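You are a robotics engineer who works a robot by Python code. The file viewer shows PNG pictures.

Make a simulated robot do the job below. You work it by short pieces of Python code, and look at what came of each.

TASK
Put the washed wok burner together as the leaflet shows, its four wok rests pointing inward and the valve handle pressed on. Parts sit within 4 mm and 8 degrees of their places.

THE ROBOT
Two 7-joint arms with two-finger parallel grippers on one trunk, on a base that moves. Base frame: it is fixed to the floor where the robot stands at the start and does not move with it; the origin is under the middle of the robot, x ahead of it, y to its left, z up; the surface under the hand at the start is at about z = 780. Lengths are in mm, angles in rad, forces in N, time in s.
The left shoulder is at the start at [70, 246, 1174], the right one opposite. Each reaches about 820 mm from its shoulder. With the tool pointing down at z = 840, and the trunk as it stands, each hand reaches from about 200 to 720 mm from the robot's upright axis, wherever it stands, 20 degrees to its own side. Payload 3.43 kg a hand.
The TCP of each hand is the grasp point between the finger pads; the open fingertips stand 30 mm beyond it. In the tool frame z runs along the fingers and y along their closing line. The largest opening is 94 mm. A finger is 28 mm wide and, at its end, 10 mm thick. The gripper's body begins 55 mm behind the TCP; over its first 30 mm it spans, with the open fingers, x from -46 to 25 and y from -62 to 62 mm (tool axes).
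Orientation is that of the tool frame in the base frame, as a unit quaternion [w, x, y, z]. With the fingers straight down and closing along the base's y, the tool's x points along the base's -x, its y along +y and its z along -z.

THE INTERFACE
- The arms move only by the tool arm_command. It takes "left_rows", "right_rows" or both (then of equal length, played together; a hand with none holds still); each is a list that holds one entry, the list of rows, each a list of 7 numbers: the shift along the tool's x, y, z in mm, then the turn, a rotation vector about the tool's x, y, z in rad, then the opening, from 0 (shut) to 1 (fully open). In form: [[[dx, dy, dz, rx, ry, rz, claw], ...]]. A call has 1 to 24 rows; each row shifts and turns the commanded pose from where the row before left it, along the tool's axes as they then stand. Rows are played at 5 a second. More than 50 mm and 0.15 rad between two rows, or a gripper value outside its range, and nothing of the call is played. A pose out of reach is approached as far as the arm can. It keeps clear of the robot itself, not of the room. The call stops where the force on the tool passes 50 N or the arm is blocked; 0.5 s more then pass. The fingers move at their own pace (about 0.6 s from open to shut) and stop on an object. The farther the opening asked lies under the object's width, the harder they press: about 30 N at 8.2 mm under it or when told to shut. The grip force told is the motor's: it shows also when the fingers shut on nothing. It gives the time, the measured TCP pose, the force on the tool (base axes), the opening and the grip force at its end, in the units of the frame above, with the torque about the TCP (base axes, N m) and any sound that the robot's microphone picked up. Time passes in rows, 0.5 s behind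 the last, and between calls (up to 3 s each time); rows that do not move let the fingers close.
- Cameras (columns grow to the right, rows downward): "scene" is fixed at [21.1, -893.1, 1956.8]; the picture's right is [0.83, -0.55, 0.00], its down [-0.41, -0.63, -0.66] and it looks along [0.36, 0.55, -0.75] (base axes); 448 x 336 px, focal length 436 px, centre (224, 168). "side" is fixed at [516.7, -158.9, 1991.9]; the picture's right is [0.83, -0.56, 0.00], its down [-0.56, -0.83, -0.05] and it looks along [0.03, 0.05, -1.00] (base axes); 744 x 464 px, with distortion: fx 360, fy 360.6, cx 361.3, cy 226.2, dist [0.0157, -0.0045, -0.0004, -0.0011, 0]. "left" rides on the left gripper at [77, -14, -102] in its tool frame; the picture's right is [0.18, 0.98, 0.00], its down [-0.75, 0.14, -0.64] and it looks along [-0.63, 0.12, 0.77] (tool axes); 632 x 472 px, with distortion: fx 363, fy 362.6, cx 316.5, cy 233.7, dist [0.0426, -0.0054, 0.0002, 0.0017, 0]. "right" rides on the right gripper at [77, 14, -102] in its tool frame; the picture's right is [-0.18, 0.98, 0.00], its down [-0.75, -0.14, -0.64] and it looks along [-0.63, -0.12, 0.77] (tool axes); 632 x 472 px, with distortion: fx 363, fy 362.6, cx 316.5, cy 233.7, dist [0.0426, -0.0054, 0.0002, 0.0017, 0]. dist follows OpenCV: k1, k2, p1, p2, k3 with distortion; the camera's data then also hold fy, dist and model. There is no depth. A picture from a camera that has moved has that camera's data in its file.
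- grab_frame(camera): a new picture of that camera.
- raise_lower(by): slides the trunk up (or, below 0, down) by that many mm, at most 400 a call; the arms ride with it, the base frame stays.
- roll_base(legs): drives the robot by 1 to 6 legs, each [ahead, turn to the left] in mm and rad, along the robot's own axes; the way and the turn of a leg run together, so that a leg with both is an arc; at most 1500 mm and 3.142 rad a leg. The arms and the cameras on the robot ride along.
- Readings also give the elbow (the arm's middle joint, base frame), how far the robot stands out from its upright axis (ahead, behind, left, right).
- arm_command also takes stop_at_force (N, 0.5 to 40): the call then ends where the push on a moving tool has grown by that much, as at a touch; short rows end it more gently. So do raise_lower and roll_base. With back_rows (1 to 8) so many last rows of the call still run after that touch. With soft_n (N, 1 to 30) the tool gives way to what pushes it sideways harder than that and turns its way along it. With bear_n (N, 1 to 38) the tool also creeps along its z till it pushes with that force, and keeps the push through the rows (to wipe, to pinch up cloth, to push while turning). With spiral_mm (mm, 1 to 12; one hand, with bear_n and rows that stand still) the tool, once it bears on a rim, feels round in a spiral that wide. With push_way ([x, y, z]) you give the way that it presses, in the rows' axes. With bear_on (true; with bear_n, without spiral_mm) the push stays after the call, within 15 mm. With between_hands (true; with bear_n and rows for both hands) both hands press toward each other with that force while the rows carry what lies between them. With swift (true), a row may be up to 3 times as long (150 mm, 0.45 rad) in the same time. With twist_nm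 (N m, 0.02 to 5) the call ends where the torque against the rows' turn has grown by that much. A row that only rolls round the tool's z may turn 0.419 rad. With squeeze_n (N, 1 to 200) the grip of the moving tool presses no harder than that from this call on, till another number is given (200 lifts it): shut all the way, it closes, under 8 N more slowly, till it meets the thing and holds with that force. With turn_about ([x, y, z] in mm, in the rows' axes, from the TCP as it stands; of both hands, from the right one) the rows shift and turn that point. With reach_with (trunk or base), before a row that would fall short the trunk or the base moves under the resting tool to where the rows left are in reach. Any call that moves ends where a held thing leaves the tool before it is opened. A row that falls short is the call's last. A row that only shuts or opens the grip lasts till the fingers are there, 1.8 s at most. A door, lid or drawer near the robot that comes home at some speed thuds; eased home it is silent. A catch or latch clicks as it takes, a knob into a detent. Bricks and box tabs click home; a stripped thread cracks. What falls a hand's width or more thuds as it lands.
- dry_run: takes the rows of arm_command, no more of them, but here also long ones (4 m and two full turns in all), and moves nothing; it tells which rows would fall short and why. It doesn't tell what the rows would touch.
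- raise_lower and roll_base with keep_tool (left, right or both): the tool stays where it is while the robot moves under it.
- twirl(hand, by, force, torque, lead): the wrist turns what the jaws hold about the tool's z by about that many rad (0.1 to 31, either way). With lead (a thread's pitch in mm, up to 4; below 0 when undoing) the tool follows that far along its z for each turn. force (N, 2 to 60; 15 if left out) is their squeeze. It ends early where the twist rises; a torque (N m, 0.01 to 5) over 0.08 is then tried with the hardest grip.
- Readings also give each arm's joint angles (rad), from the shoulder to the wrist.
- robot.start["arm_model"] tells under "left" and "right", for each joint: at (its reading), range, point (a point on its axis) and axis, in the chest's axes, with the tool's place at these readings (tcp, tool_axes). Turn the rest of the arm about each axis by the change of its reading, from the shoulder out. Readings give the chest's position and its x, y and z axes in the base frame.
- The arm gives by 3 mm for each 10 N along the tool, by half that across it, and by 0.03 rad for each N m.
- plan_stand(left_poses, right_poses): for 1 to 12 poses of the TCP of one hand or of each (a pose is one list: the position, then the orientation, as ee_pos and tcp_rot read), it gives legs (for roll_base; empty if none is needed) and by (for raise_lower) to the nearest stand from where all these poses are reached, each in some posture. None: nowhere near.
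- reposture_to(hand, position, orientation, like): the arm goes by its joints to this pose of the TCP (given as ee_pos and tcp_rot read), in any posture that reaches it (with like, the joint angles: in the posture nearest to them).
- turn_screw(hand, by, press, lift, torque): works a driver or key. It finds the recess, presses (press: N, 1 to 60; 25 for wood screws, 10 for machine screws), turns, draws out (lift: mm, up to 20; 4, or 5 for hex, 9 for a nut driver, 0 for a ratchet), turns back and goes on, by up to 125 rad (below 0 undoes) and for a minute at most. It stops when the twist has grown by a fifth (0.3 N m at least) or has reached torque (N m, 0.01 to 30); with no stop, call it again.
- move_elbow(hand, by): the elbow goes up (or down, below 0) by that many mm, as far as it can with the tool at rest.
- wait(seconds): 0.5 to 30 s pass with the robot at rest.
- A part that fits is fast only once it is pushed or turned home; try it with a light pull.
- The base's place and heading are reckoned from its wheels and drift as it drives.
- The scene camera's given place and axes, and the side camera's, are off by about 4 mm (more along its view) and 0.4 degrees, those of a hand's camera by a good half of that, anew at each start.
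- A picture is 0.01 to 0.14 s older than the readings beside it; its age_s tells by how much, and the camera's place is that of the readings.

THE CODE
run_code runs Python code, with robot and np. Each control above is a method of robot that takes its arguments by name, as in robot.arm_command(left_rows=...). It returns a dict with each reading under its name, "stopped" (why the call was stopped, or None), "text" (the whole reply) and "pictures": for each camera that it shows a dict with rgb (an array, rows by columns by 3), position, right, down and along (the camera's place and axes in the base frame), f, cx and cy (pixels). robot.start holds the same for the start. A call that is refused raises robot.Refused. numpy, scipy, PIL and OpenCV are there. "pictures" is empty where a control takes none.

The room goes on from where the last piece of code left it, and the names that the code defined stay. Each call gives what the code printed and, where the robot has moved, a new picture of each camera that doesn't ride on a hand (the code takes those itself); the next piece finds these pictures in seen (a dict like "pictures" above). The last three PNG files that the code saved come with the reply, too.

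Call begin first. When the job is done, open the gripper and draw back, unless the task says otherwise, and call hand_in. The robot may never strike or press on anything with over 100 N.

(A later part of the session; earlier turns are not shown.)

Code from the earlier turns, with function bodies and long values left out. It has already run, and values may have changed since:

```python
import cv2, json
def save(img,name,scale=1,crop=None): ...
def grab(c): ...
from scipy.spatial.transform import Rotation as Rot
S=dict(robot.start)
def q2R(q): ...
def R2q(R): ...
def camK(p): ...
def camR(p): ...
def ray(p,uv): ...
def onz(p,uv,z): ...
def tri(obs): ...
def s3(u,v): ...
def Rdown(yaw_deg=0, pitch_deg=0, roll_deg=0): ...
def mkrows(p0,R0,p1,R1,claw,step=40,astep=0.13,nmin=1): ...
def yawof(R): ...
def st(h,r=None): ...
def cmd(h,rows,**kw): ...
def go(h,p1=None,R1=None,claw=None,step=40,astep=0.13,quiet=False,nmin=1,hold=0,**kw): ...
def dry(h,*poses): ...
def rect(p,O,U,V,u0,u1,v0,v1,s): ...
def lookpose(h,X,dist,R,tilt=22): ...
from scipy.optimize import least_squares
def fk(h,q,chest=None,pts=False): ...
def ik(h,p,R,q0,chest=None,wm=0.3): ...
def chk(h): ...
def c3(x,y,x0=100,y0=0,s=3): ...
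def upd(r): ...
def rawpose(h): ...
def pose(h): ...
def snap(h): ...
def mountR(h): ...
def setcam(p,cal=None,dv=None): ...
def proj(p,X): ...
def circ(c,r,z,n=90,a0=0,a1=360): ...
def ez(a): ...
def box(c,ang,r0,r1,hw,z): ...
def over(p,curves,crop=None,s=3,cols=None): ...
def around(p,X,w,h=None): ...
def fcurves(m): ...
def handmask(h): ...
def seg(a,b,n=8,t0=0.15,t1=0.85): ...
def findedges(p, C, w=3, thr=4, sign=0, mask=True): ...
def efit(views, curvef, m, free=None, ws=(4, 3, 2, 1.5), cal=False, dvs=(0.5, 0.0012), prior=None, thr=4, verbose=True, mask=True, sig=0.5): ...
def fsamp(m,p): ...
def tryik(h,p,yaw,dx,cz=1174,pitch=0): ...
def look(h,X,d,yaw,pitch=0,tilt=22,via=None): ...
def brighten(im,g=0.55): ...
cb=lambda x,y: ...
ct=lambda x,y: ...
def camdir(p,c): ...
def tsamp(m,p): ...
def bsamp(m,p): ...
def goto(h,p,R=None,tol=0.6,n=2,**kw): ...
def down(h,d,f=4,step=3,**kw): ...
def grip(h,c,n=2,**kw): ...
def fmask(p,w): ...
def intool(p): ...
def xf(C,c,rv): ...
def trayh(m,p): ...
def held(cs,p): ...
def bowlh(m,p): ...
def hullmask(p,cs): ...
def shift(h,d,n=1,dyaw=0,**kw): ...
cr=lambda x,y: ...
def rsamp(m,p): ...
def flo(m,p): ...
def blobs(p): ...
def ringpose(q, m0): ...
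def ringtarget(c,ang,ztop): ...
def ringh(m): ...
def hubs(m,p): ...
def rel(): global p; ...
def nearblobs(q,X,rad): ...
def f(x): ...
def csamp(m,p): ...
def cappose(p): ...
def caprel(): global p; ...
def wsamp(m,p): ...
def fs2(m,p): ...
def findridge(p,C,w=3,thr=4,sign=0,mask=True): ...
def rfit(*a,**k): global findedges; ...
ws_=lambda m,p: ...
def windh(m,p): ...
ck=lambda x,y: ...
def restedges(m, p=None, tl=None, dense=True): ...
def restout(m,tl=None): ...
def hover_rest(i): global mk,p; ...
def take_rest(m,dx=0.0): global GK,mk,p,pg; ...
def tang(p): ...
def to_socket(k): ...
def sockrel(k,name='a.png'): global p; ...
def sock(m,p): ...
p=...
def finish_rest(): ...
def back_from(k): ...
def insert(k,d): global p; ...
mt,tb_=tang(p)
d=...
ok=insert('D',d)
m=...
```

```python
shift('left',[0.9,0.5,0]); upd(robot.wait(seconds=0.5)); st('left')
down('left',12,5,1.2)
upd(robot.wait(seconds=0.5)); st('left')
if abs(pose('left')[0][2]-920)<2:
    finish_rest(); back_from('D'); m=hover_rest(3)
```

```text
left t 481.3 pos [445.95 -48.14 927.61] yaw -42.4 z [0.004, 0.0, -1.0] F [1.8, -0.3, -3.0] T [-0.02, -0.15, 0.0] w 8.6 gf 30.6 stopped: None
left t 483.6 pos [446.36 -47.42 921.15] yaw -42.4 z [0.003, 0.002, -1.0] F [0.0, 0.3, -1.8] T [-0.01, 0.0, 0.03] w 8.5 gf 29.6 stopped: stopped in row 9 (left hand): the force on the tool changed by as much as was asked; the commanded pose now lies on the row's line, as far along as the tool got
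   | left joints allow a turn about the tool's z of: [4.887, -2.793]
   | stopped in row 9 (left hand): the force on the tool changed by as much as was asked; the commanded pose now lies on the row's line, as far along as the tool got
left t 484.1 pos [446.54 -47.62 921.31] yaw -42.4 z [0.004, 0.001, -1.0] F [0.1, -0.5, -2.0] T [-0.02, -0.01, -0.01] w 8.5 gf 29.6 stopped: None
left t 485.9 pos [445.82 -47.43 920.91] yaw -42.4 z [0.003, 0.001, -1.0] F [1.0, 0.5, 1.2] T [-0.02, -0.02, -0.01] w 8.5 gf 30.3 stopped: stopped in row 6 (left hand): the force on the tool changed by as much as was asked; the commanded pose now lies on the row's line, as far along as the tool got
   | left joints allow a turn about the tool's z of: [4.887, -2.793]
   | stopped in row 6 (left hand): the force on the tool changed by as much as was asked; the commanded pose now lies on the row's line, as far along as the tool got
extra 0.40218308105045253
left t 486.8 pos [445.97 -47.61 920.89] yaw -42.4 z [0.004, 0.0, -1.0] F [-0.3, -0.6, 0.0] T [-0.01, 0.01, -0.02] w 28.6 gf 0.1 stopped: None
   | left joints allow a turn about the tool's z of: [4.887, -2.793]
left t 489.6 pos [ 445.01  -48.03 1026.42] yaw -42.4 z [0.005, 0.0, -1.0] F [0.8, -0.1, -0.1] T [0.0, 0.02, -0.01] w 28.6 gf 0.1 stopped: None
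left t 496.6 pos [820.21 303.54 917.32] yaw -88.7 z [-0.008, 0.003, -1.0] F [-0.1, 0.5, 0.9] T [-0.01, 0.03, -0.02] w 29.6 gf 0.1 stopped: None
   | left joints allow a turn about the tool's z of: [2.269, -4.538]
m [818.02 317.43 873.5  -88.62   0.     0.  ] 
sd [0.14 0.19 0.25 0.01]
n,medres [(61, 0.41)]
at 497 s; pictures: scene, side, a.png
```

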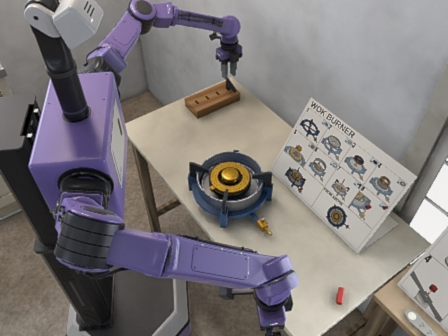

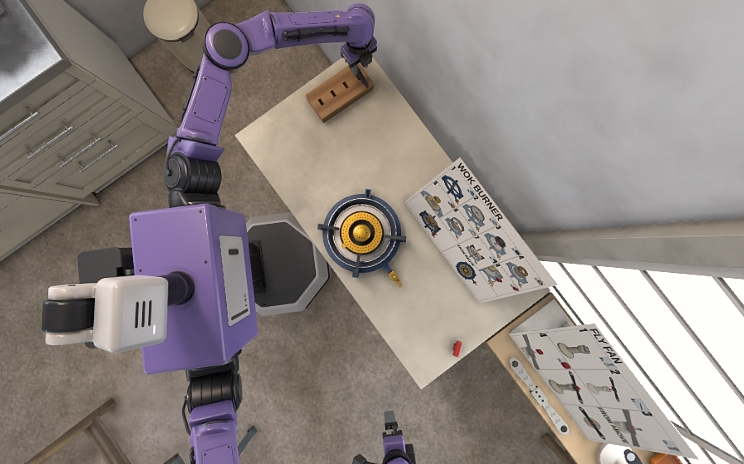

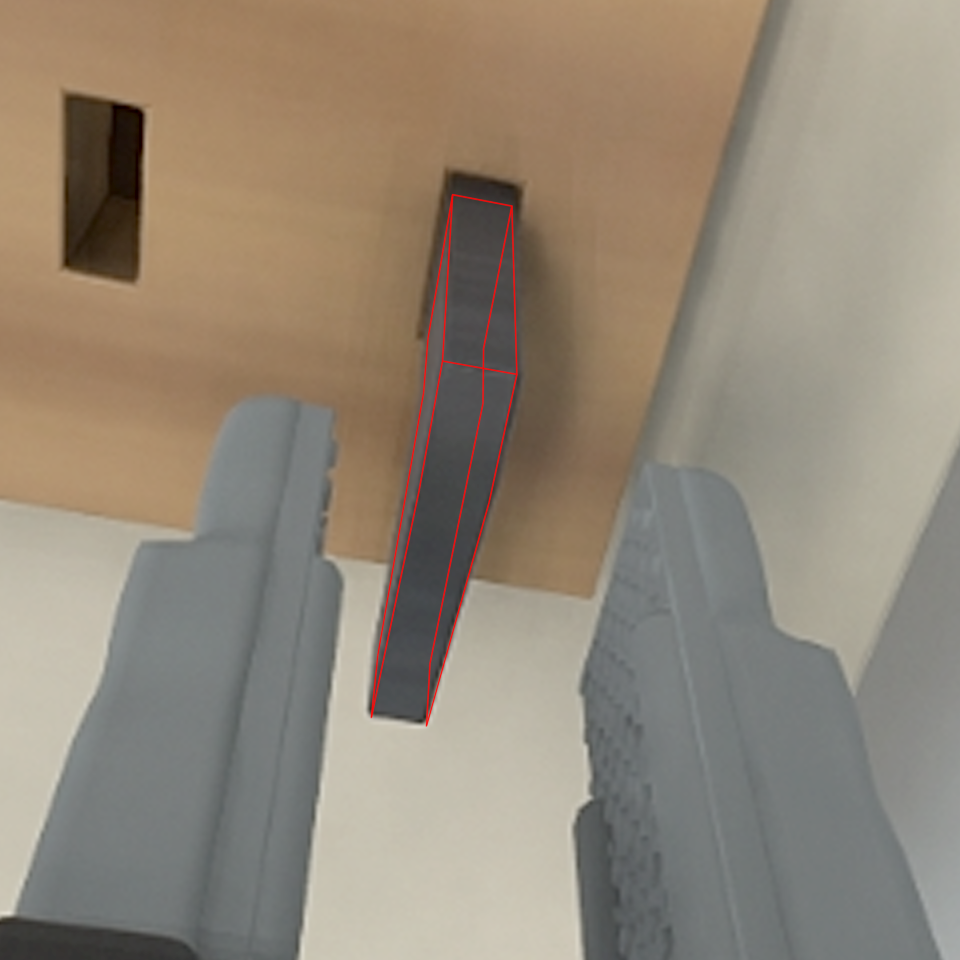

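```python
take_rest(m,0.3)
mt,tb_=tang(p)
save(brighten(over(setcam(intool(p)),restout(mt),(250,60,390,260),3),0.6),'b.png')
if S['left_gripper_width']>6 and to_socket('C'): d=sockrel('C')
```

```text
left t 500.2 pos [819.61 304.12 878.66] yaw -88.8 z [-0.0, -0.0, -1.0] F [-0.1, -0.2, -0.2] T [-0.03, 0.02, 0.01] w 29.6 gf 0.1 stopped: None
   | left joints allow a turn about the tool's z of: [2.094, -4.712]
left t 501.1 pos [819.87 304.57 878.97] yaw -88.8 z [0.001, 0.0, -1.0] F [-0.3, 0.0, 0.7] T [0.01, -0.02, 0.04] w 8.7 gf 29.9 stopped: None
   | left joints allow a turn about the tool's z of: [2.094, -4.712]
left t 501.6 pos [819.87 304.57 878.97] yaw -88.8 z [0.001, 0.0, -1.0] F [0.3, 0.0, 0.9] T [0.04, -0.01, -0.01] w 8.7 gf 29.9 stopped: None
left t 505.3 pos [820.36 305.08 926.26] yaw -88.8 z [-0.0, 0.0, -1.0] F [0.4, -0.1, -2.4] T [-0.01, -0.01, -0.02] w 8.7 gf 30.0 stopped: None
   | left joints allow a turn about the tool's z of: [2.269, -4.712]
left t 506.8 pos [820.65 304.79 956.9 ] yaw -88.8 z [0.0, -0.001, -1.0] F [0.1, 0.7, -1.9] T [0.02, 0.02, -0.05] w 8.7 gf 29.2 stopped: None
tang bottom in hand [ -3.22  -0.22 -92.  ]
left t 513.7 pos [618.74 -40.27 956.99] yaw -132.2 z [0.003, -0.007, -1.0] F [-0.2, 0.3, -2.6] T [0.01, -0.01, 0.01] w 8.6 gf 30.2 stopped: None
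   | left joints allow a turn about the tool's z of: [2.618, -4.712]
socket [622.39 -37.68] nominal [620.9  -37.72] tang [620.94 -38.46 865.03] d [1.45 0.79] radial/tang 1.56 -0.54 yaw err 0.29
at 514 s; pictures: scene, side, b.png, a.png
```

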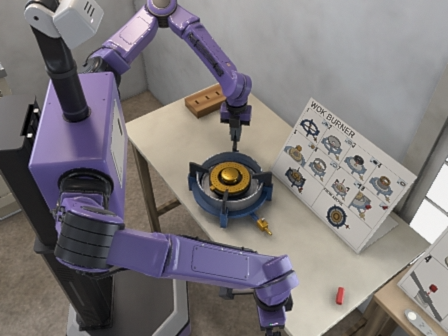

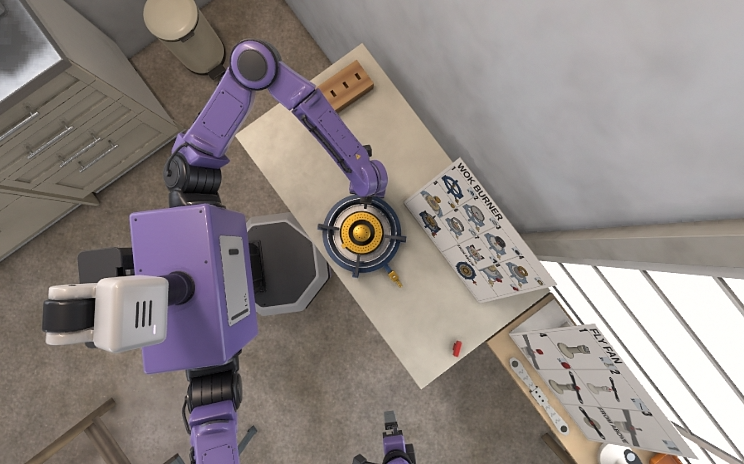

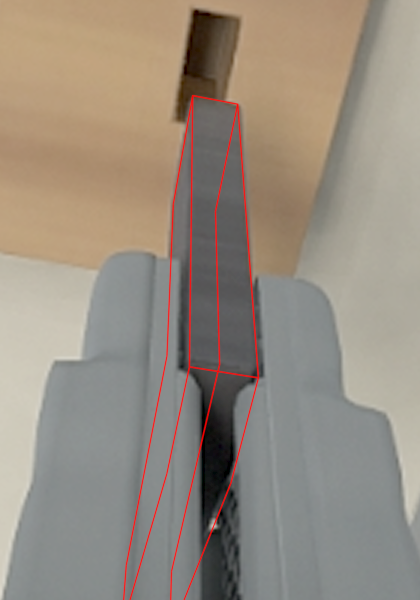

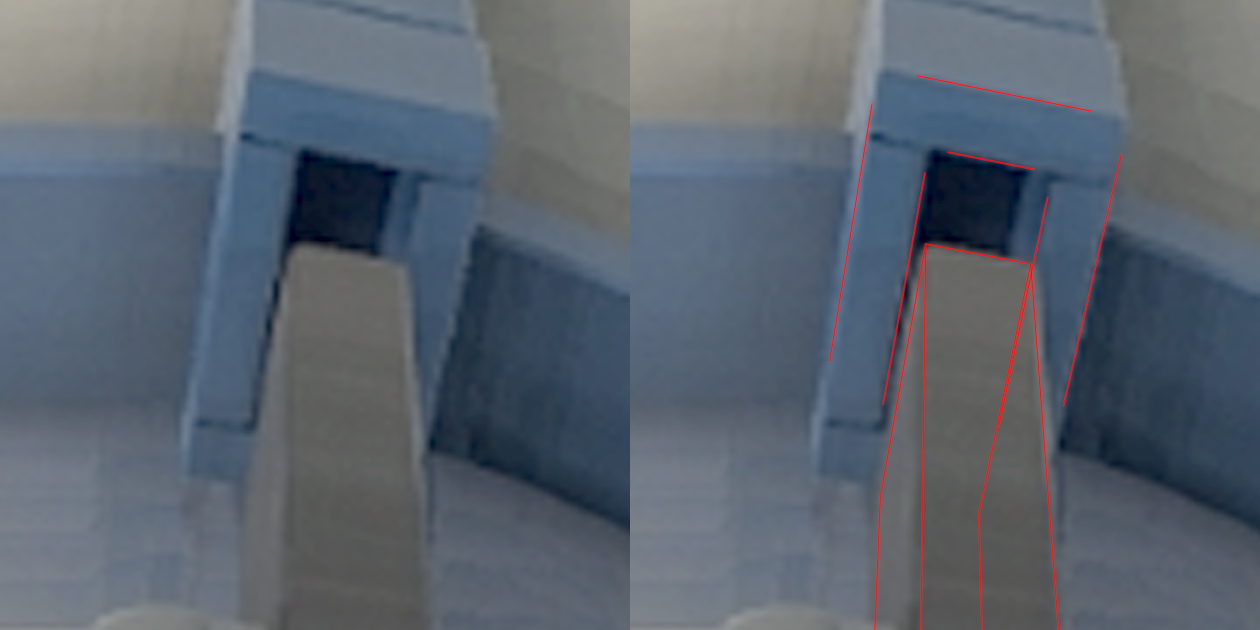

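```python
ok=insert('C',d); print(ok)
if ok:
    finish_rest()
    go('left',[640,120,1040],Rdown(-60),claw=1.0)
```

```text
socket [622.48 -37.65] nominal [620.9  -37.72] tang [622.38 -37.2  857.03] d [ 0.1  -0.45] radial/tang -0.27 -0.38 yaw err 0.27
socket [622.43 -37.6 ] nominal [620.9  -37.72] tang [622.38 -37.2  857.03] d [ 0.04 -0.4 ] radial/tang -0.27 -0.30 yaw err 0.27
left t 520.3 pos [620.37 -40.13 920.04] yaw -132.3 z [-0.0, -0.003, -1.0] F [-0.4, -1.2, -1.8] T [0.01, 0.0, -0.01] w 8.6 gf 30.0 stopped: stopped in row 17 (left hand): the force on the tool changed by as much as was asked; the commanded pose now lies on the row's line, as far along as the tool got
   | left joints allow a turn about the tool's z of: [2.618, -4.712]
   | stopped in row 17 (left hand): the force on the tool changed by as much as was asked; the commanded pose now lies on the row's line, as far along as the tool got
left t 520.8 pos [620.44 -39.81 919.68] yaw -132.3 z [-0.002, -0.006, -1.0] F [0.0, -1.7, -1.3] T [-0.07, 0.04, -0.04] w 8.6 gf 30.1 stopped: None
True
left t 522.8 pos [621.11 -39.76 920.12] yaw -132.4 z [-0.003, -0.011, -1.0] F [-1.2, -2.5, -1.2] T [-0.11, 0.08, 0.0] w 8.6 gf 29.6 stopped: stopped in row 6 (left hand): the force on the tool changed by as much as was asked; the commanded pose now lies on the row's line, as far along as the tool got
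   | left joints allow a turn about the tool's z of: [2.618, -4.712]
   | stopped in row 6 (left hand): the force on the tool changed by as much as was asked; the commanded pose now lies on the row's line, as far along as the tool got
extra -0.44018141581625514
left t 523.8 pos [620.98 -39.7  919.74] yaw -132.2 z [0.003, -0.003, -1.0] F [0.2, 0.3, -0.4] T [-0.01, 0.0, 0.01] w 28.6 gf 0.0 stopped: None
   | left joints allow a turn about the tool's z of: [2.618, -4.712]
left t 526.4 pos [ 620.01  -39.34 1025.72] yaw -132.3 z [0.004, -0.005, -1.0] F [0.5, 0.2, -0.5] T [0.01, 0.03, 0.02] w 28.6 gf 0.0 stopped: None
left t 528.9 pos [ 640.1   118.82 1039.64] yaw -60.3 z [0.001, 0.001, -1.0] F [-0.3, 0.5, 0.3] T [-0.02, -0.01, 0.03] w 93.6 gf 0.1 stopped: None
   | left joints allow a turn about the tool's z of: [3.665, -2.618]
at 529 s; pictures: scene, side, a.png, b.png
```

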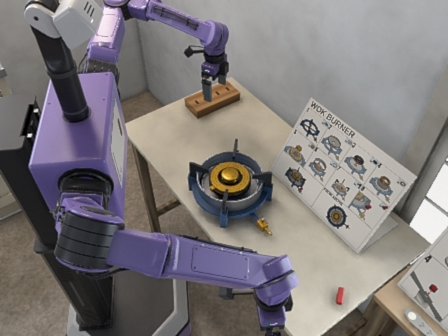

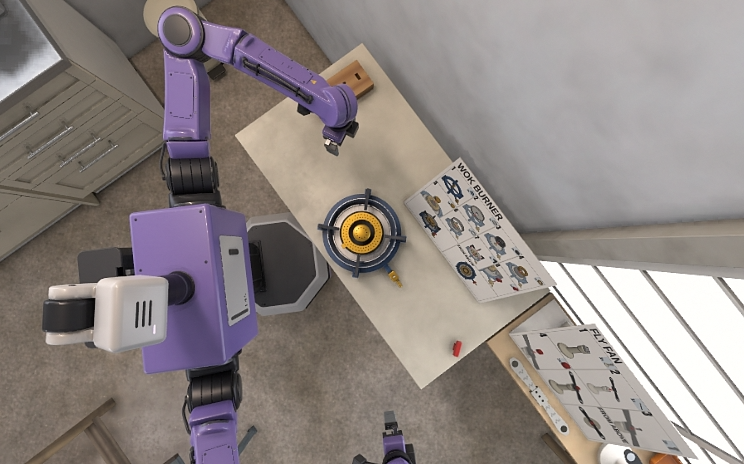

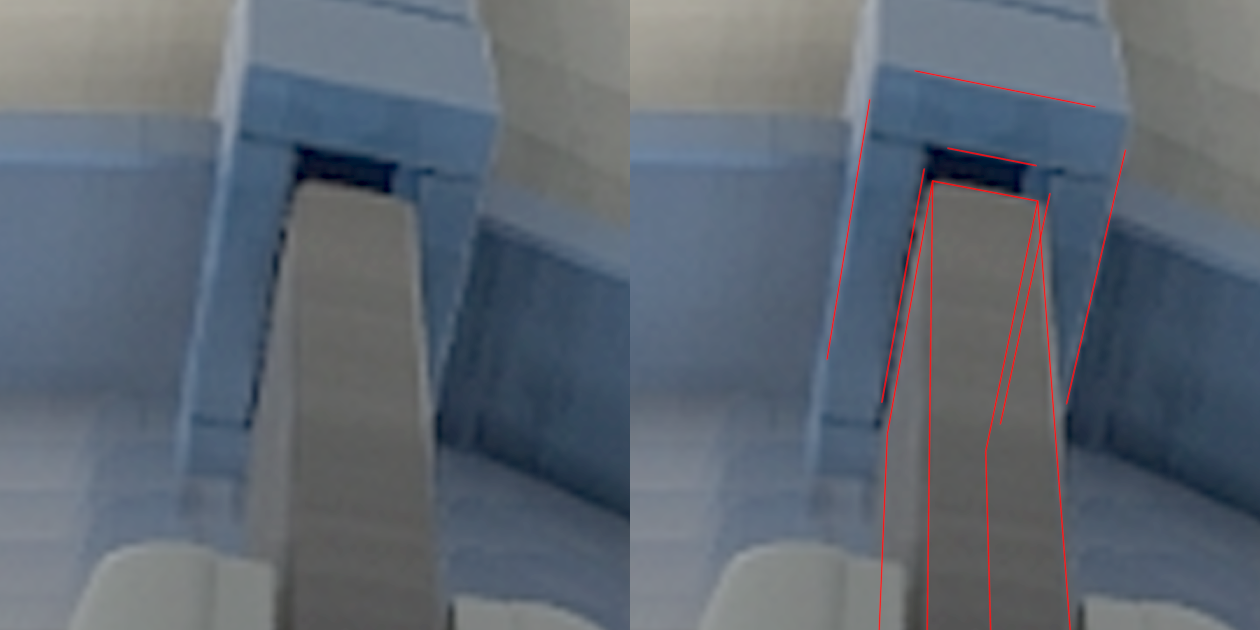

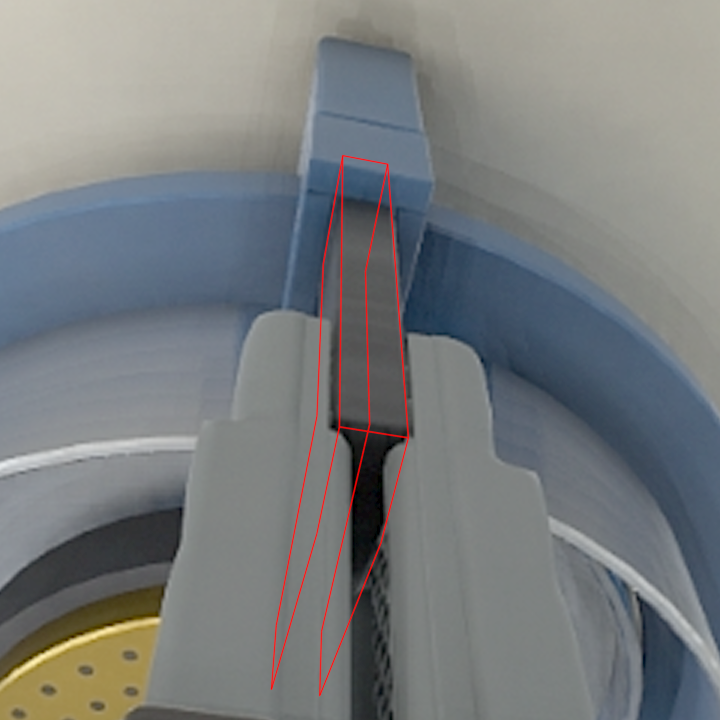

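```python
r=upd(robot.roll_base(legs=[[0,0.43]])); print(r['stopped'],S['robot x, y, heading'],S['right_joint angles'])
HC=(588,-614,800)
HV=[look('right',HC,190,40,0),look('right',HC,190,40,35),look('right',HC,190,-50,40)]
save(np.hstack([over(setcam(p),[],around(setcam(p),HC,65),3.6) for p in HV]),'a.png')
```

```text
None [109.9, 1.1, -0.033] [2.897, 0.74, -0.194, 1.766, -0.417, -1.236, 0.333]
at 539 s; pictures: scene, side, a.png
```

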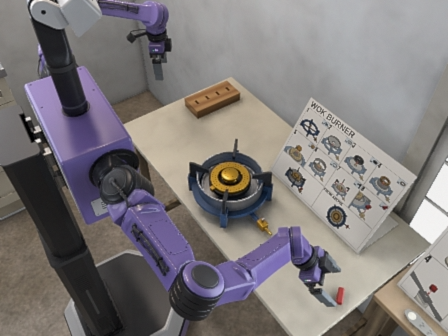

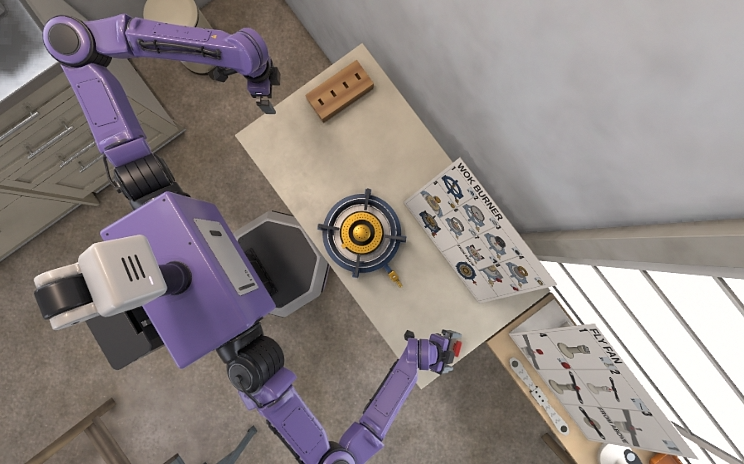

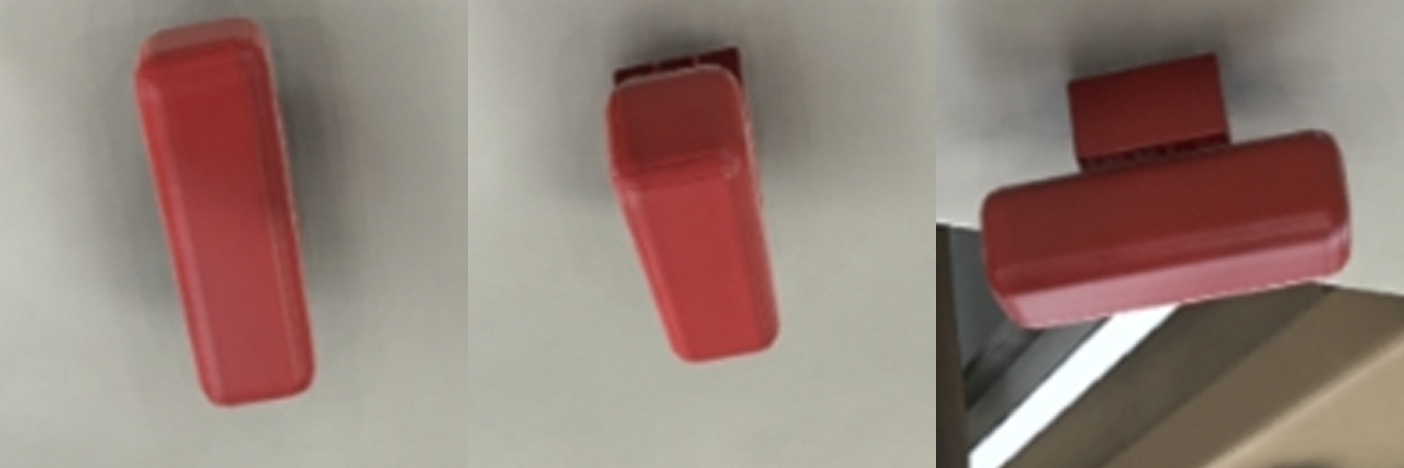

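```python
hq=[setcam(p) for p in HV]; cr_=[around(q,HC,65) for q in hq]
hp=lambda i,x,y:c3(x-468*i,y,cr_[i][0],cr_[i][1],3.6)
for i,uv in [(2,(1068,80)),(2,(1214,53)),(1,(615,71)),(1,(738,47))]: print(onz(hq[i],hp(i,*uv),780))
def rbox(m,hl,hw,z0,z1,r):
    pts=[]
    dirs=np.array([(np.cos(a)*np.cos(b),np.sin(a)*np.cos(b),np.sin(b)) for a in np.linspace(0,2*np.pi,16,endpoint=False) for b in np.linspace(-np.pi/2,np.pi/2,9)])
    C=np.array([(sx*(hl-r),sy*(hw-r),z) for sx in(-1,1) for sy in(-1,1) for z in (z0+r,z1-r)])
    P_=(C[:,None]+r*dirs[None]).reshape(-1,3)
    return Rot.from_euler('z',m[2],degrees=True).apply(P_)+[m[0],m[1],0]
def redcontour(p,X,rad=80):
    im=p['rgb'].astype(float); g=(im[...,0]-im[...,1])/(im[...,0]+im[...,1]+10)
    G=cv2.resize(g.astype(np.float32),None,fx=4,fy=4,interpolation=cv2.INTER_LINEAR)
    cs,_=cv2.findContours((G>0.13).astype(np.uint8),cv2.RETR_EXTERNAL,cv2.CHAIN_APPROX_NONE)
    u=proj(p,np.array(X,float)); cs=[(c[:,0]+0.5)/4-0.5 for c in cs]
    c=max([c for c in cs if np.linalg.norm(c.mean(0)-u)<rad],key=len); return c[::10]
def sdist(q,P_,pts):
    h=cv2.convexHull(proj(q,P_).astype(np.float32))[:,0].astype(float); e=np.roll(h,-1,0)-h; L=np.linalg.norm(e,axis=1); k=L>1e-3
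    n=np.c_[e[k,1],-e[k,0]]/L[k,None]
    if ((h.mean(0)-h[k])*n).sum(1).mean()>0: n=-n
    return ((pts[:,None]-h[k][None])*n[None]).sum(2).max(1)
RC=[redcontour(q,HC) for q in hq]
def hmodel(x): return rbox(x,x[3],x[4],x[5],x[6],3.0),rbox(x,x[7],x[8],780,x[5],0.3)
def f(x):
    a,b=hmodel(x); return np.concatenate([np.minimum(sdist(q,a,c),sdist(q,b,c)) for q,c in zip(hq,RC)])
s=least_squares(f,[588,-614,40,25,8.5,796,812,10.5,9],loss='soft_l1',f_scale=0.5,diff_step=1e-4); mH=s.x; print(mH,np.median(np.abs(s.fun)))
def hcurves(x): return [box(x,x[2],-x[3],x[3],x[4],z) for z in (x[5],x[6])]+[box(x,x[2],-x[7],x[7],x[8],780)]
save(np.hstack([over(q,hcurves(mH),c,3.6) for q,c in zip(hq,cr_)]),'a.png')
go('right',pose('right')[0]+[0,0,90],None,quiet=True)
go('right',[540,-400,990],Rdown(0),quiet=True)
SC=(544,-300,835)
SV=[look('right',SC,185,2.6,0,24),look('right',SC,200,2.6,28,24),look('right',SC,230,92,10,20)]
save(np.hstack([over(setcam(p),[],around(setcam(p),SC,45),5.2) for p in SV]),'b.png')
```

```text
[ 574.56 -614.29  780.  ]
[ 589.94 -601.91  780.  ]
[ 585.42 -626.9   780.  ]
[ 574.77 -614.23  780.  ]
[ 587.53 -614.69   39.58   24.49    8.41  792.23  806.92   10.06    8.56] 0.26730592418679955
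at 549 s; pictures: scene, side, a.png, b.png
```

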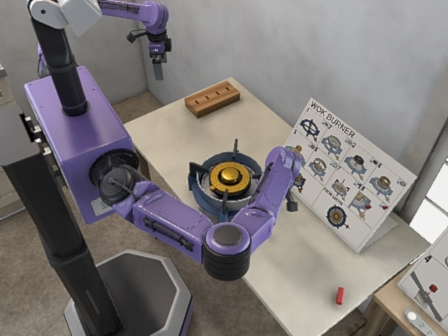

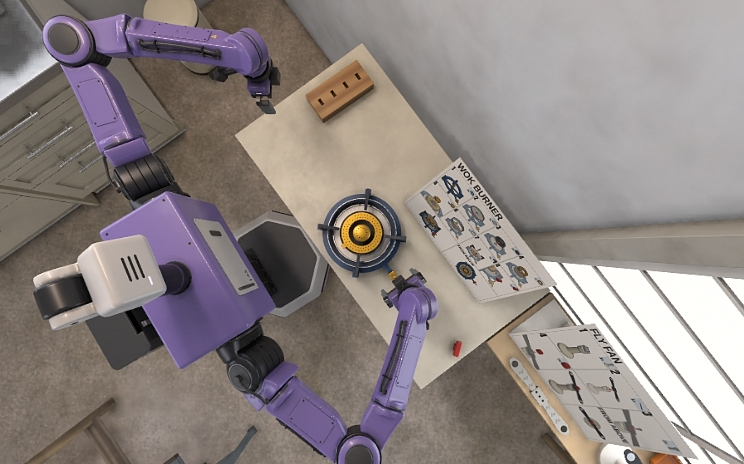

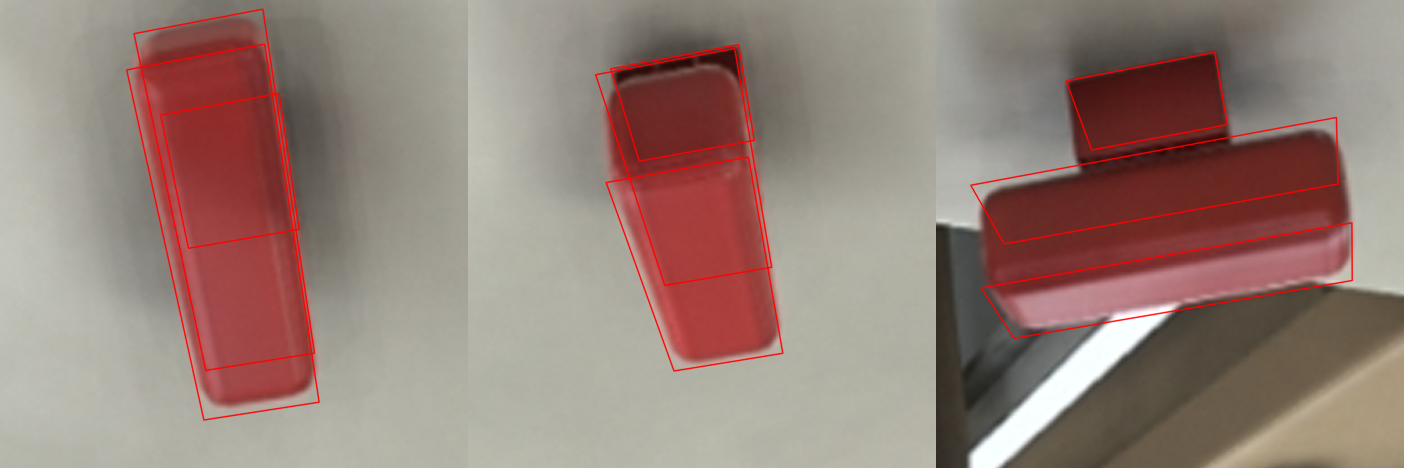

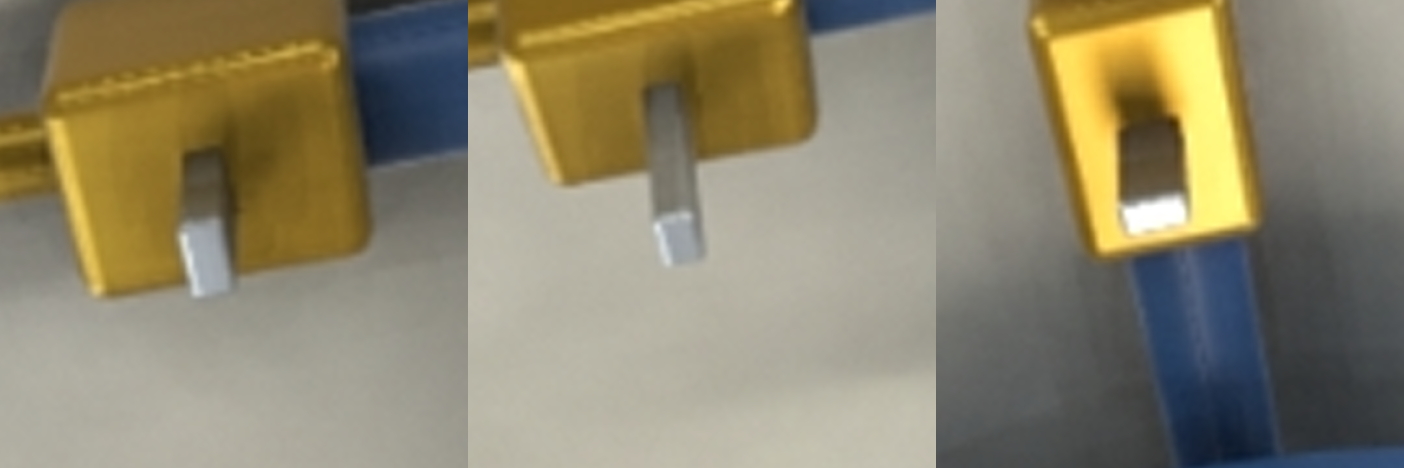

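```python
sq=[setcam(p) for p in SV]; cs_=[around(q,SC,45) for q in sq]
sp=lambda i,x,y:c3(x-468*i,y,cs_[i][0],cs_[i][1],5.2)
T=tri([(sq[0],sp(0,206,256)),(sq[1],sp(1,679,238)),(sq[2],sp(2,1155,213))]); print(T)
print('base',tri([(sq[0],sp(0,201,149)),(sq[1],sp(1,661,85))]))
print('blk',tri([(sq[0],sp(0,95,295)),(sq[1],sp(1,558,184))]),tri([(sq[0],sp(0,368,248)),(sq[1],sp(1,815,137))]))
def vs(m,p):
    # x,y,ang,ztop,hl,hw,zblk,bl(x half),bw(y half)
    b=box(m,m[2],-m[4],m[4],m[5],m[3]); o=box(m,m[2],-m[7],m[7],m[8],m[6]); c=np.array(setcam(p)['position'])
    cs=[seg(b[j],b[j+1],5,.2,.8) for j in range(4)]
    for j in range(4):
        mid=(o[j]+o[j+1])/2; n=mid-np.r_[m[:2],m[6]]
        if n@(c-mid)<0: cs.append(seg(o[j],o[j+1],14,.15,.85))
    return cs
mS,_,dv=efit(SV,vs,[T[0][0],T[0][1],2.6,T[0][2],4,2,T[0][2]-18,12,15],ws=(3,2,1.5),prior=[2,2,0.5,2,1,1,3,2,2])
def vcur(m): return [box(m,m[2],-m[4],m[4],m[5],z) for z in (m[3],m[6])]+[box(m,m[2],-m[7],m[7],m[8],m[6])]
save(np.hstack([over(setcam(p,None,d),vcur(mS),c,5.2) for p,c,d in zip(SV,cs_,dv)]),'b.png')
```

```text
(array([ 545.92, -302.83,  833.75]), [[0.6, -0.9], [-0.4, 0.7], [-0.3, -0.2]])
base (array([ 543.3 , -303.12,  815.85]), [[0.7, -0.1], [-0.7, 0.2]])
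blk (array([ 558.43, -316.86,  814.08]), [[0.8, -0.1], [-0.7, 0.2]]) (array([ 557.08, -287.38,  813.96]), [[0.6, -0.1], [-0.6, 0.1]])
m [ 545.86 -302.66    2.78  834.17    3.63    1.93  814.79   11.76   14.57] 
sd [0.45 0.32 0.39 0.64 0.12 0.11 0.7  0.24 0.18]
n,medres [(46, 0.22), (45, 0.15), (43, 0.11)]
at 549 s; pictures: b.png
```

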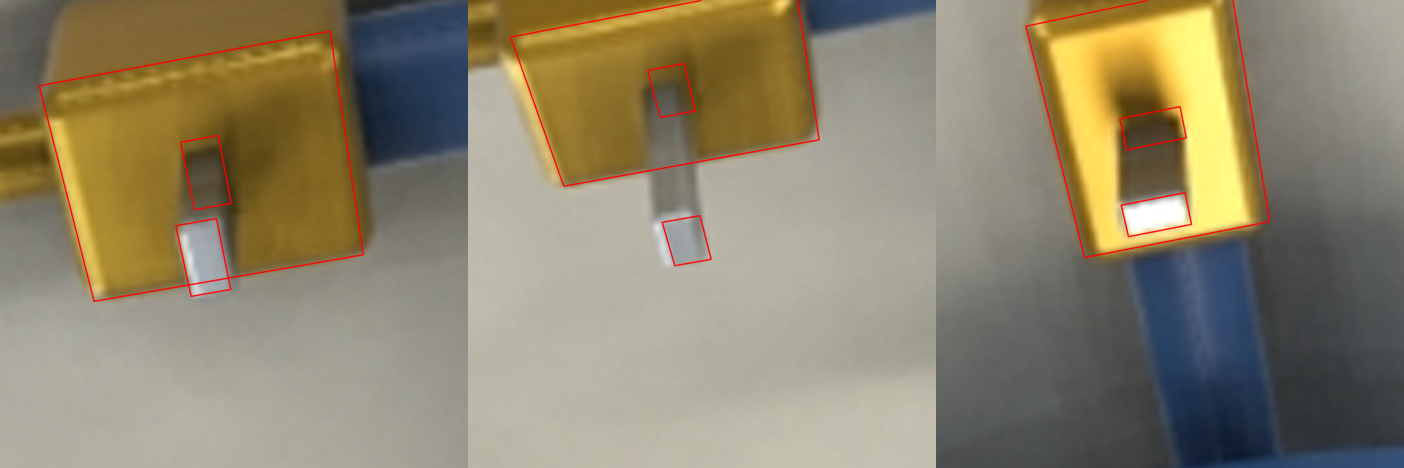

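```python
go('right',[560,-450,990],Rdown(60),quiet=True)
go('right',[mH[0],mH[1],920],Rdown(mH[2]),claw=0.45,quiet=True)
goto('right',[mH[0],mH[1],850],Rdown(mH[2]),step=15)
p=snap('right'); q=setcam(p); c=redcontour(q,HC)
def fith(q,c,x0,dz=0):
    def f(x):
        a,b=hmodel(np.r_[x[:3],mH[3:]]); a=a+[0,0,dz]; b=b+[0,0,dz]
        return np.minimum(sdist(q,a,c),sdist(q,b,c))
    s=least_squares(f,x0,loss='soft_l1',f_scale=0.5,diff_step=1e-5,x_scale=1); return s.x,np.median(np.abs(s.fun))
xh,e=fith(q,c,mH[:3]); print(xh,e)
save(over(q,hcurves(np.r_[xh,mH[3:]]),(200,40,440,280),3),'a.png')
```

```text
right t 554.9 pos [ 587.98 -614.05  849.77] yaw 39.5 z [0.0, -0.002, -1.0] F [-0.4, -0.2, 0.4] T [0.02, 0.0, 0.0] w 42.8 gf 0.1 stopped: None
   | right joints allow a turn about the tool's z of: [4.189, -2.443]
[ 586.88 -614.07   39.67] 0.25834295188316103
at 555 s; pictures: scene, side, a.png
```

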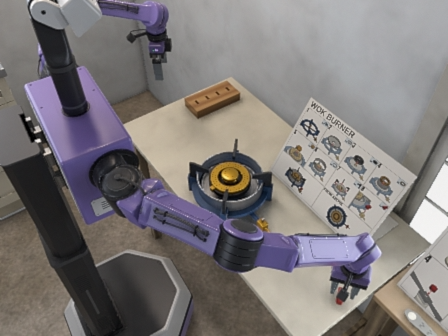

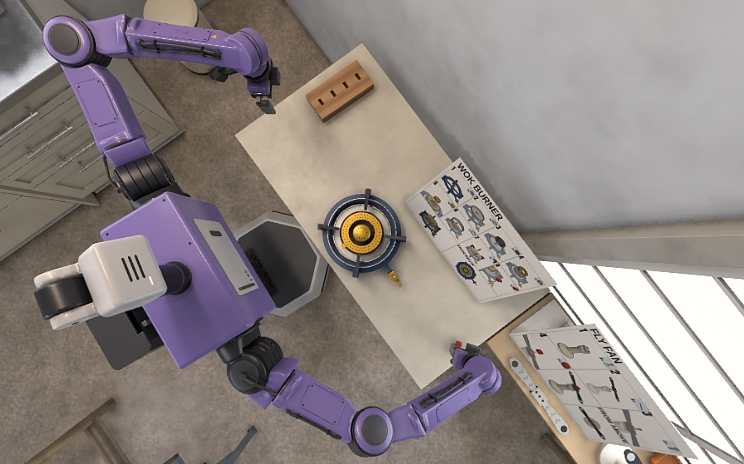

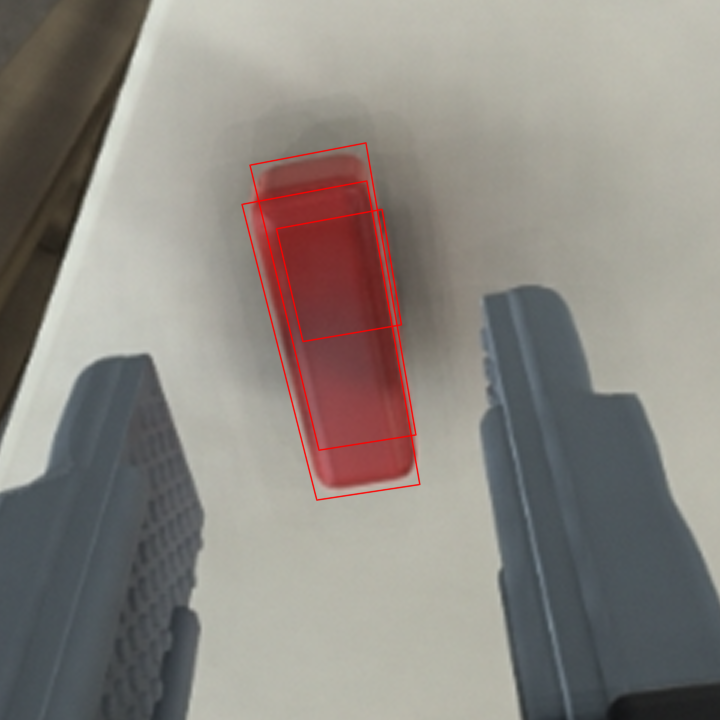

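```python
shift('right',[-0.8,-0.2,-15],3)
down('right',pose('right')[0][2]-816,4,2)
grip('right',0.0,3); GH=pose('right')
pg=snap('right'); st('right')
shift('right',[0,0,40],8)
p=snap('right'); st('right')
q=setcam(intool(p)); dz=-GH[0][2]
c=redcontour(q,(0,0,-15),90); mk=fmask(p,S['right_gripper_width']+3)
ci=c[~mk[c[:,1].astype(int),c[:,0].astype(int)]]; print(len(c),len(ci))
xi,e=fith(q,ci,[0.3,0.1,0.2],dz); print(xi,e,dz)
cv=[C+[0,0,dz] for C in hcurves(np.r_[xi,mH[3:]])]
save(np.hstack([over(q,[],(240,90,400,280),4),over(q,cv,(240,90,400,280),4)]),'a.png')
```

```text
right t 558.8 pos [ 588.02 -614.92  816.26] yaw 39.4 z [0.0, -0.002, -1.0] F [-0.2, 0.0, -0.2] T [-0.01, -0.03, -0.03] w 42.8 gf 0.1 stopped: None
   | right joints allow a turn about the tool's z of: [4.189, -2.443]
right t 559.7 pos [ 588.16 -614.33  815.95] yaw 39.5 z [-0.0, -0.002, -1.0] F [0.1, 0.4, 0.2] T [0.01, 0.0, 0.02] w 16.5 gf 30.3 stopped: None
   | right joints allow a turn about the tool's z of: [4.189, -2.443]
right t 560.2 pos [ 587.73 -614.79  815.92] yaw 39.4 z [-0.0, -0.002, -1.0] F [-0.1, 0.3, 0.3] T [0.04, 0.04, 0.01] w 16.5 gf 30.2 stopped: None
right t 562.9 pos [ 589.06 -614.95  857.33] yaw 39.5 z [0.0, -0.003, -1.0] F [0.0, 0.0, 0.1] T [0.0, -0.02, 0.01] w 16.5 gf 30.1 stopped: None
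122 62
[ 0.03 -0.28  0.16] 3.015898646665285 -815.9547333101481
at 563 s; pictures: scene, side, a.png
```

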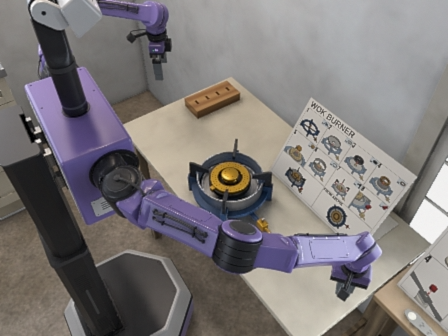

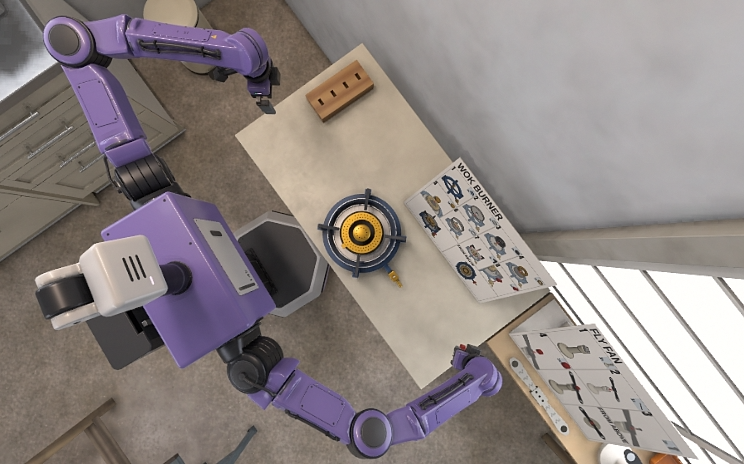

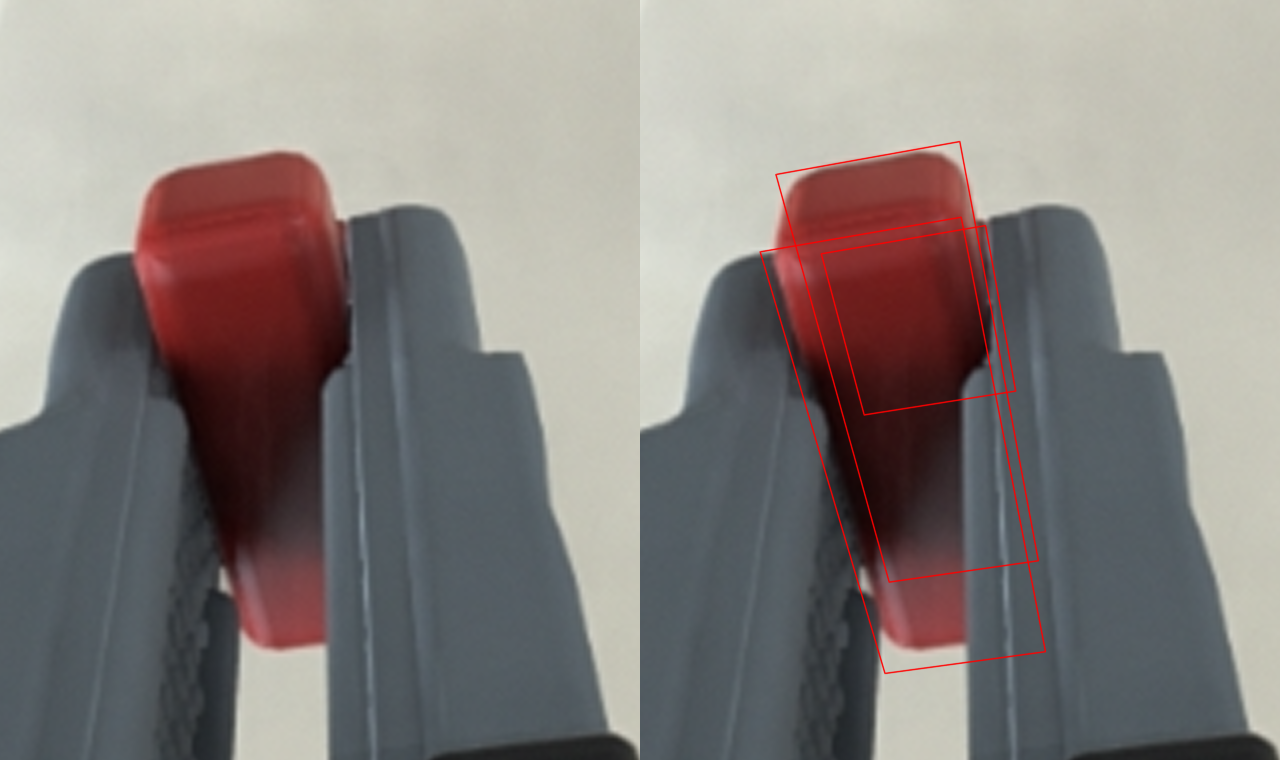

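```python
Rh=Rdown(2.7)
go('right',[588,-610,930],Rdown(39.5),quiet=True)
go('right',[570,-340,930],Rh,quiet=True,step=30)
goto('right',[545.9+28,-302.7+1.3,876],Rh,step=10)
def valve_rel(m0,name='a.png',stem=True):
    global p
    p=snap('right'); q=setcam(p)
    hm=np.zeros((472,632),np.uint8); a,b=hmodel(np.r_[0,0,0,mH[3:]])
    cv2.fillConvexPoly(hm,cv2.convexHull(proj(setcam(intool(p)),np.vstack([a,b])+[0,0,dz]).astype(np.int32)),1)
    M=fmask(p,16.5)|(cv2.dilate(hm,np.ones((7,7),np.uint8))>0)
    def e(m,p):
        b=box(m,m[2],-m[4],m[4],m[5],m[3]); o=box(m,m[2],-m[7],m[7],m[8],m[6]); lo=box(m,m[2],-m[7],m[7],m[8],m[9])
        cs=[seg(o[0],o[1],14,.15,.85),seg(o[2],o[3],14,.15,.85),seg(lo[3],lo[4],14,.15,.85)]
        if stem: cs+=[seg(b[j],b[j+1],7,.2,.8) for j in range(4)]
        return cs
    m,_,_=efit([p],e,m0,free=[0,1,8,9] if stem else [0,1],ws=(3,2,1.5),mask=M,dvs=(0.01,1e-5),verbose=False,prior=[2,2,1,1,1,1,1,1,0.5,3])
    hb=held([[[0,-0.1,-36]]],p)[0][0]; d=m[:2]-hb[:2]; print('stem',m,'hub bottom',hb,'d',d,'yaw',yawof(p['tR']))
    cr=around(q,np.r_[m[:2],820],55)
    save(np.hstack([over(q,[],cr,6),over(q,e(m,p),cr,6)]),name)
    return m,d
mV,d=valve_rel(np.r_[mS,789.])
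```

```text
right t 568.6 pos [ 573.49 -301.23  876.17] yaw 2.7 z [0.003, -0.002, -1.0] F [0.1, 0.5, 0.2] T [0.04, -0.01, 0.03] w 16.5 gf 30.3 stopped: None
   | right joints allow a turn about the tool's z of: [3.491, -4.189]
stem [ 546.39 -301.97    2.78  834.17    3.63    1.93  814.79   11.76   14.87  786.12] hub bottom [ 573.54 -301.49  840.13] d [-27.15  -0.48] yaw 2.734075832395275
at 569 s; pictures: scene, side, a.png
```

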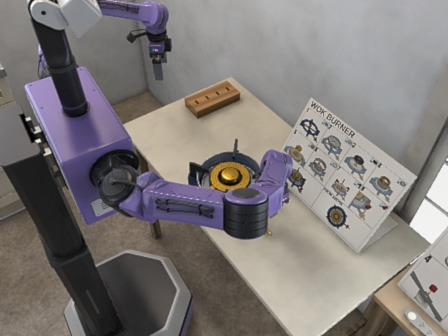

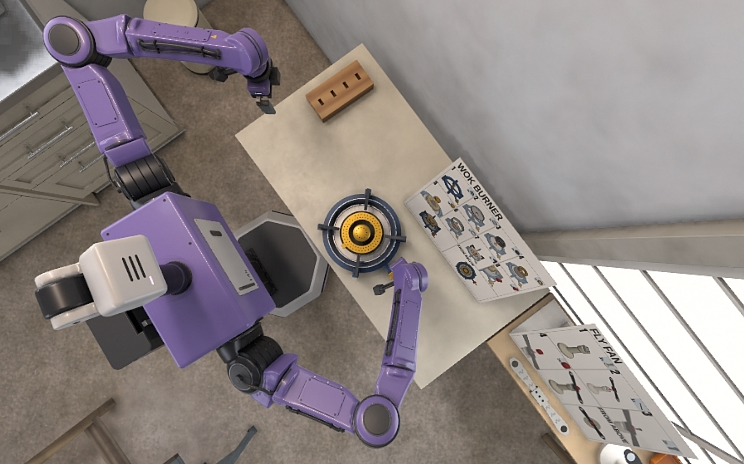

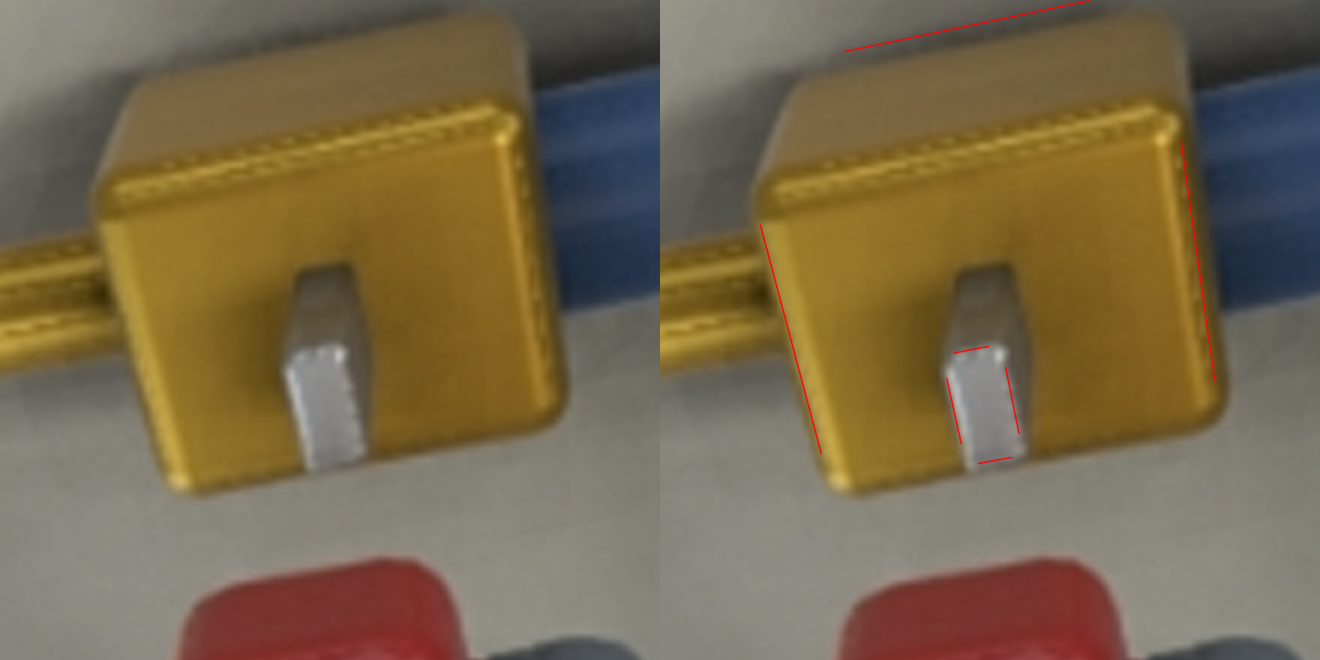

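```python
pref=p; STEM=np.array([mV[0]+0.15,mV[1]+0.15])
def track(p):
    O=np.r_[STEM,815.5]; U=ez(2.7); V=ez(92.7); sc_=8
    A=rect(setcam(pref),O,U,V,-18,2,-22,22,sc_).astype(np.float32); B=rect(setcam(p),O,U,V,-18,2,-22,22,sc_).astype(np.float32)
    fe=lambda I:cv2.GaussianBlur(I[...,0]-I[...,2],(0,0),2)
    a=fe(A)[4*sc_:-4*sc_,4*sc_:10*sc_]; r=cv2.matchTemplate(fe(B),a,cv2.TM_CCOEFF_NORMED); _,mx,_,loc=cv2.minMaxLoc(r)
    du=loc[0]/sc_-4; dv_=-(loc[1]/sc_-4); s=STEM+(du*U+dv_*V)[:2]
    hb=held([[[0,-0.1,-36]]],p)[0][0]; d=s-hb[:2]; print('score %.2f'%mx,du,dv_,'stem',s,'hub',hb,'d',d,'yaw %.2f'%yawof(p['tR']))
    save(np.hstack([A,B]).clip(0,255).astype(np.uint8),'b.png',2); return d
shift('right',[d[0]+0.15,d[1]+0.15,-2],4)
p=snap('right'); d=track(p)
save(over(setcam(p),[],(230,60,410,240),5),'a.png')
```

```text
score 0.93 -1.5 -0.5 stem [ 545.07 -302.39] hub [ 547.03 -302.68  838.52] d [-1.96  0.28] yaw 2.59
at 571 s; pictures: scene, side, b.png, a.png
```

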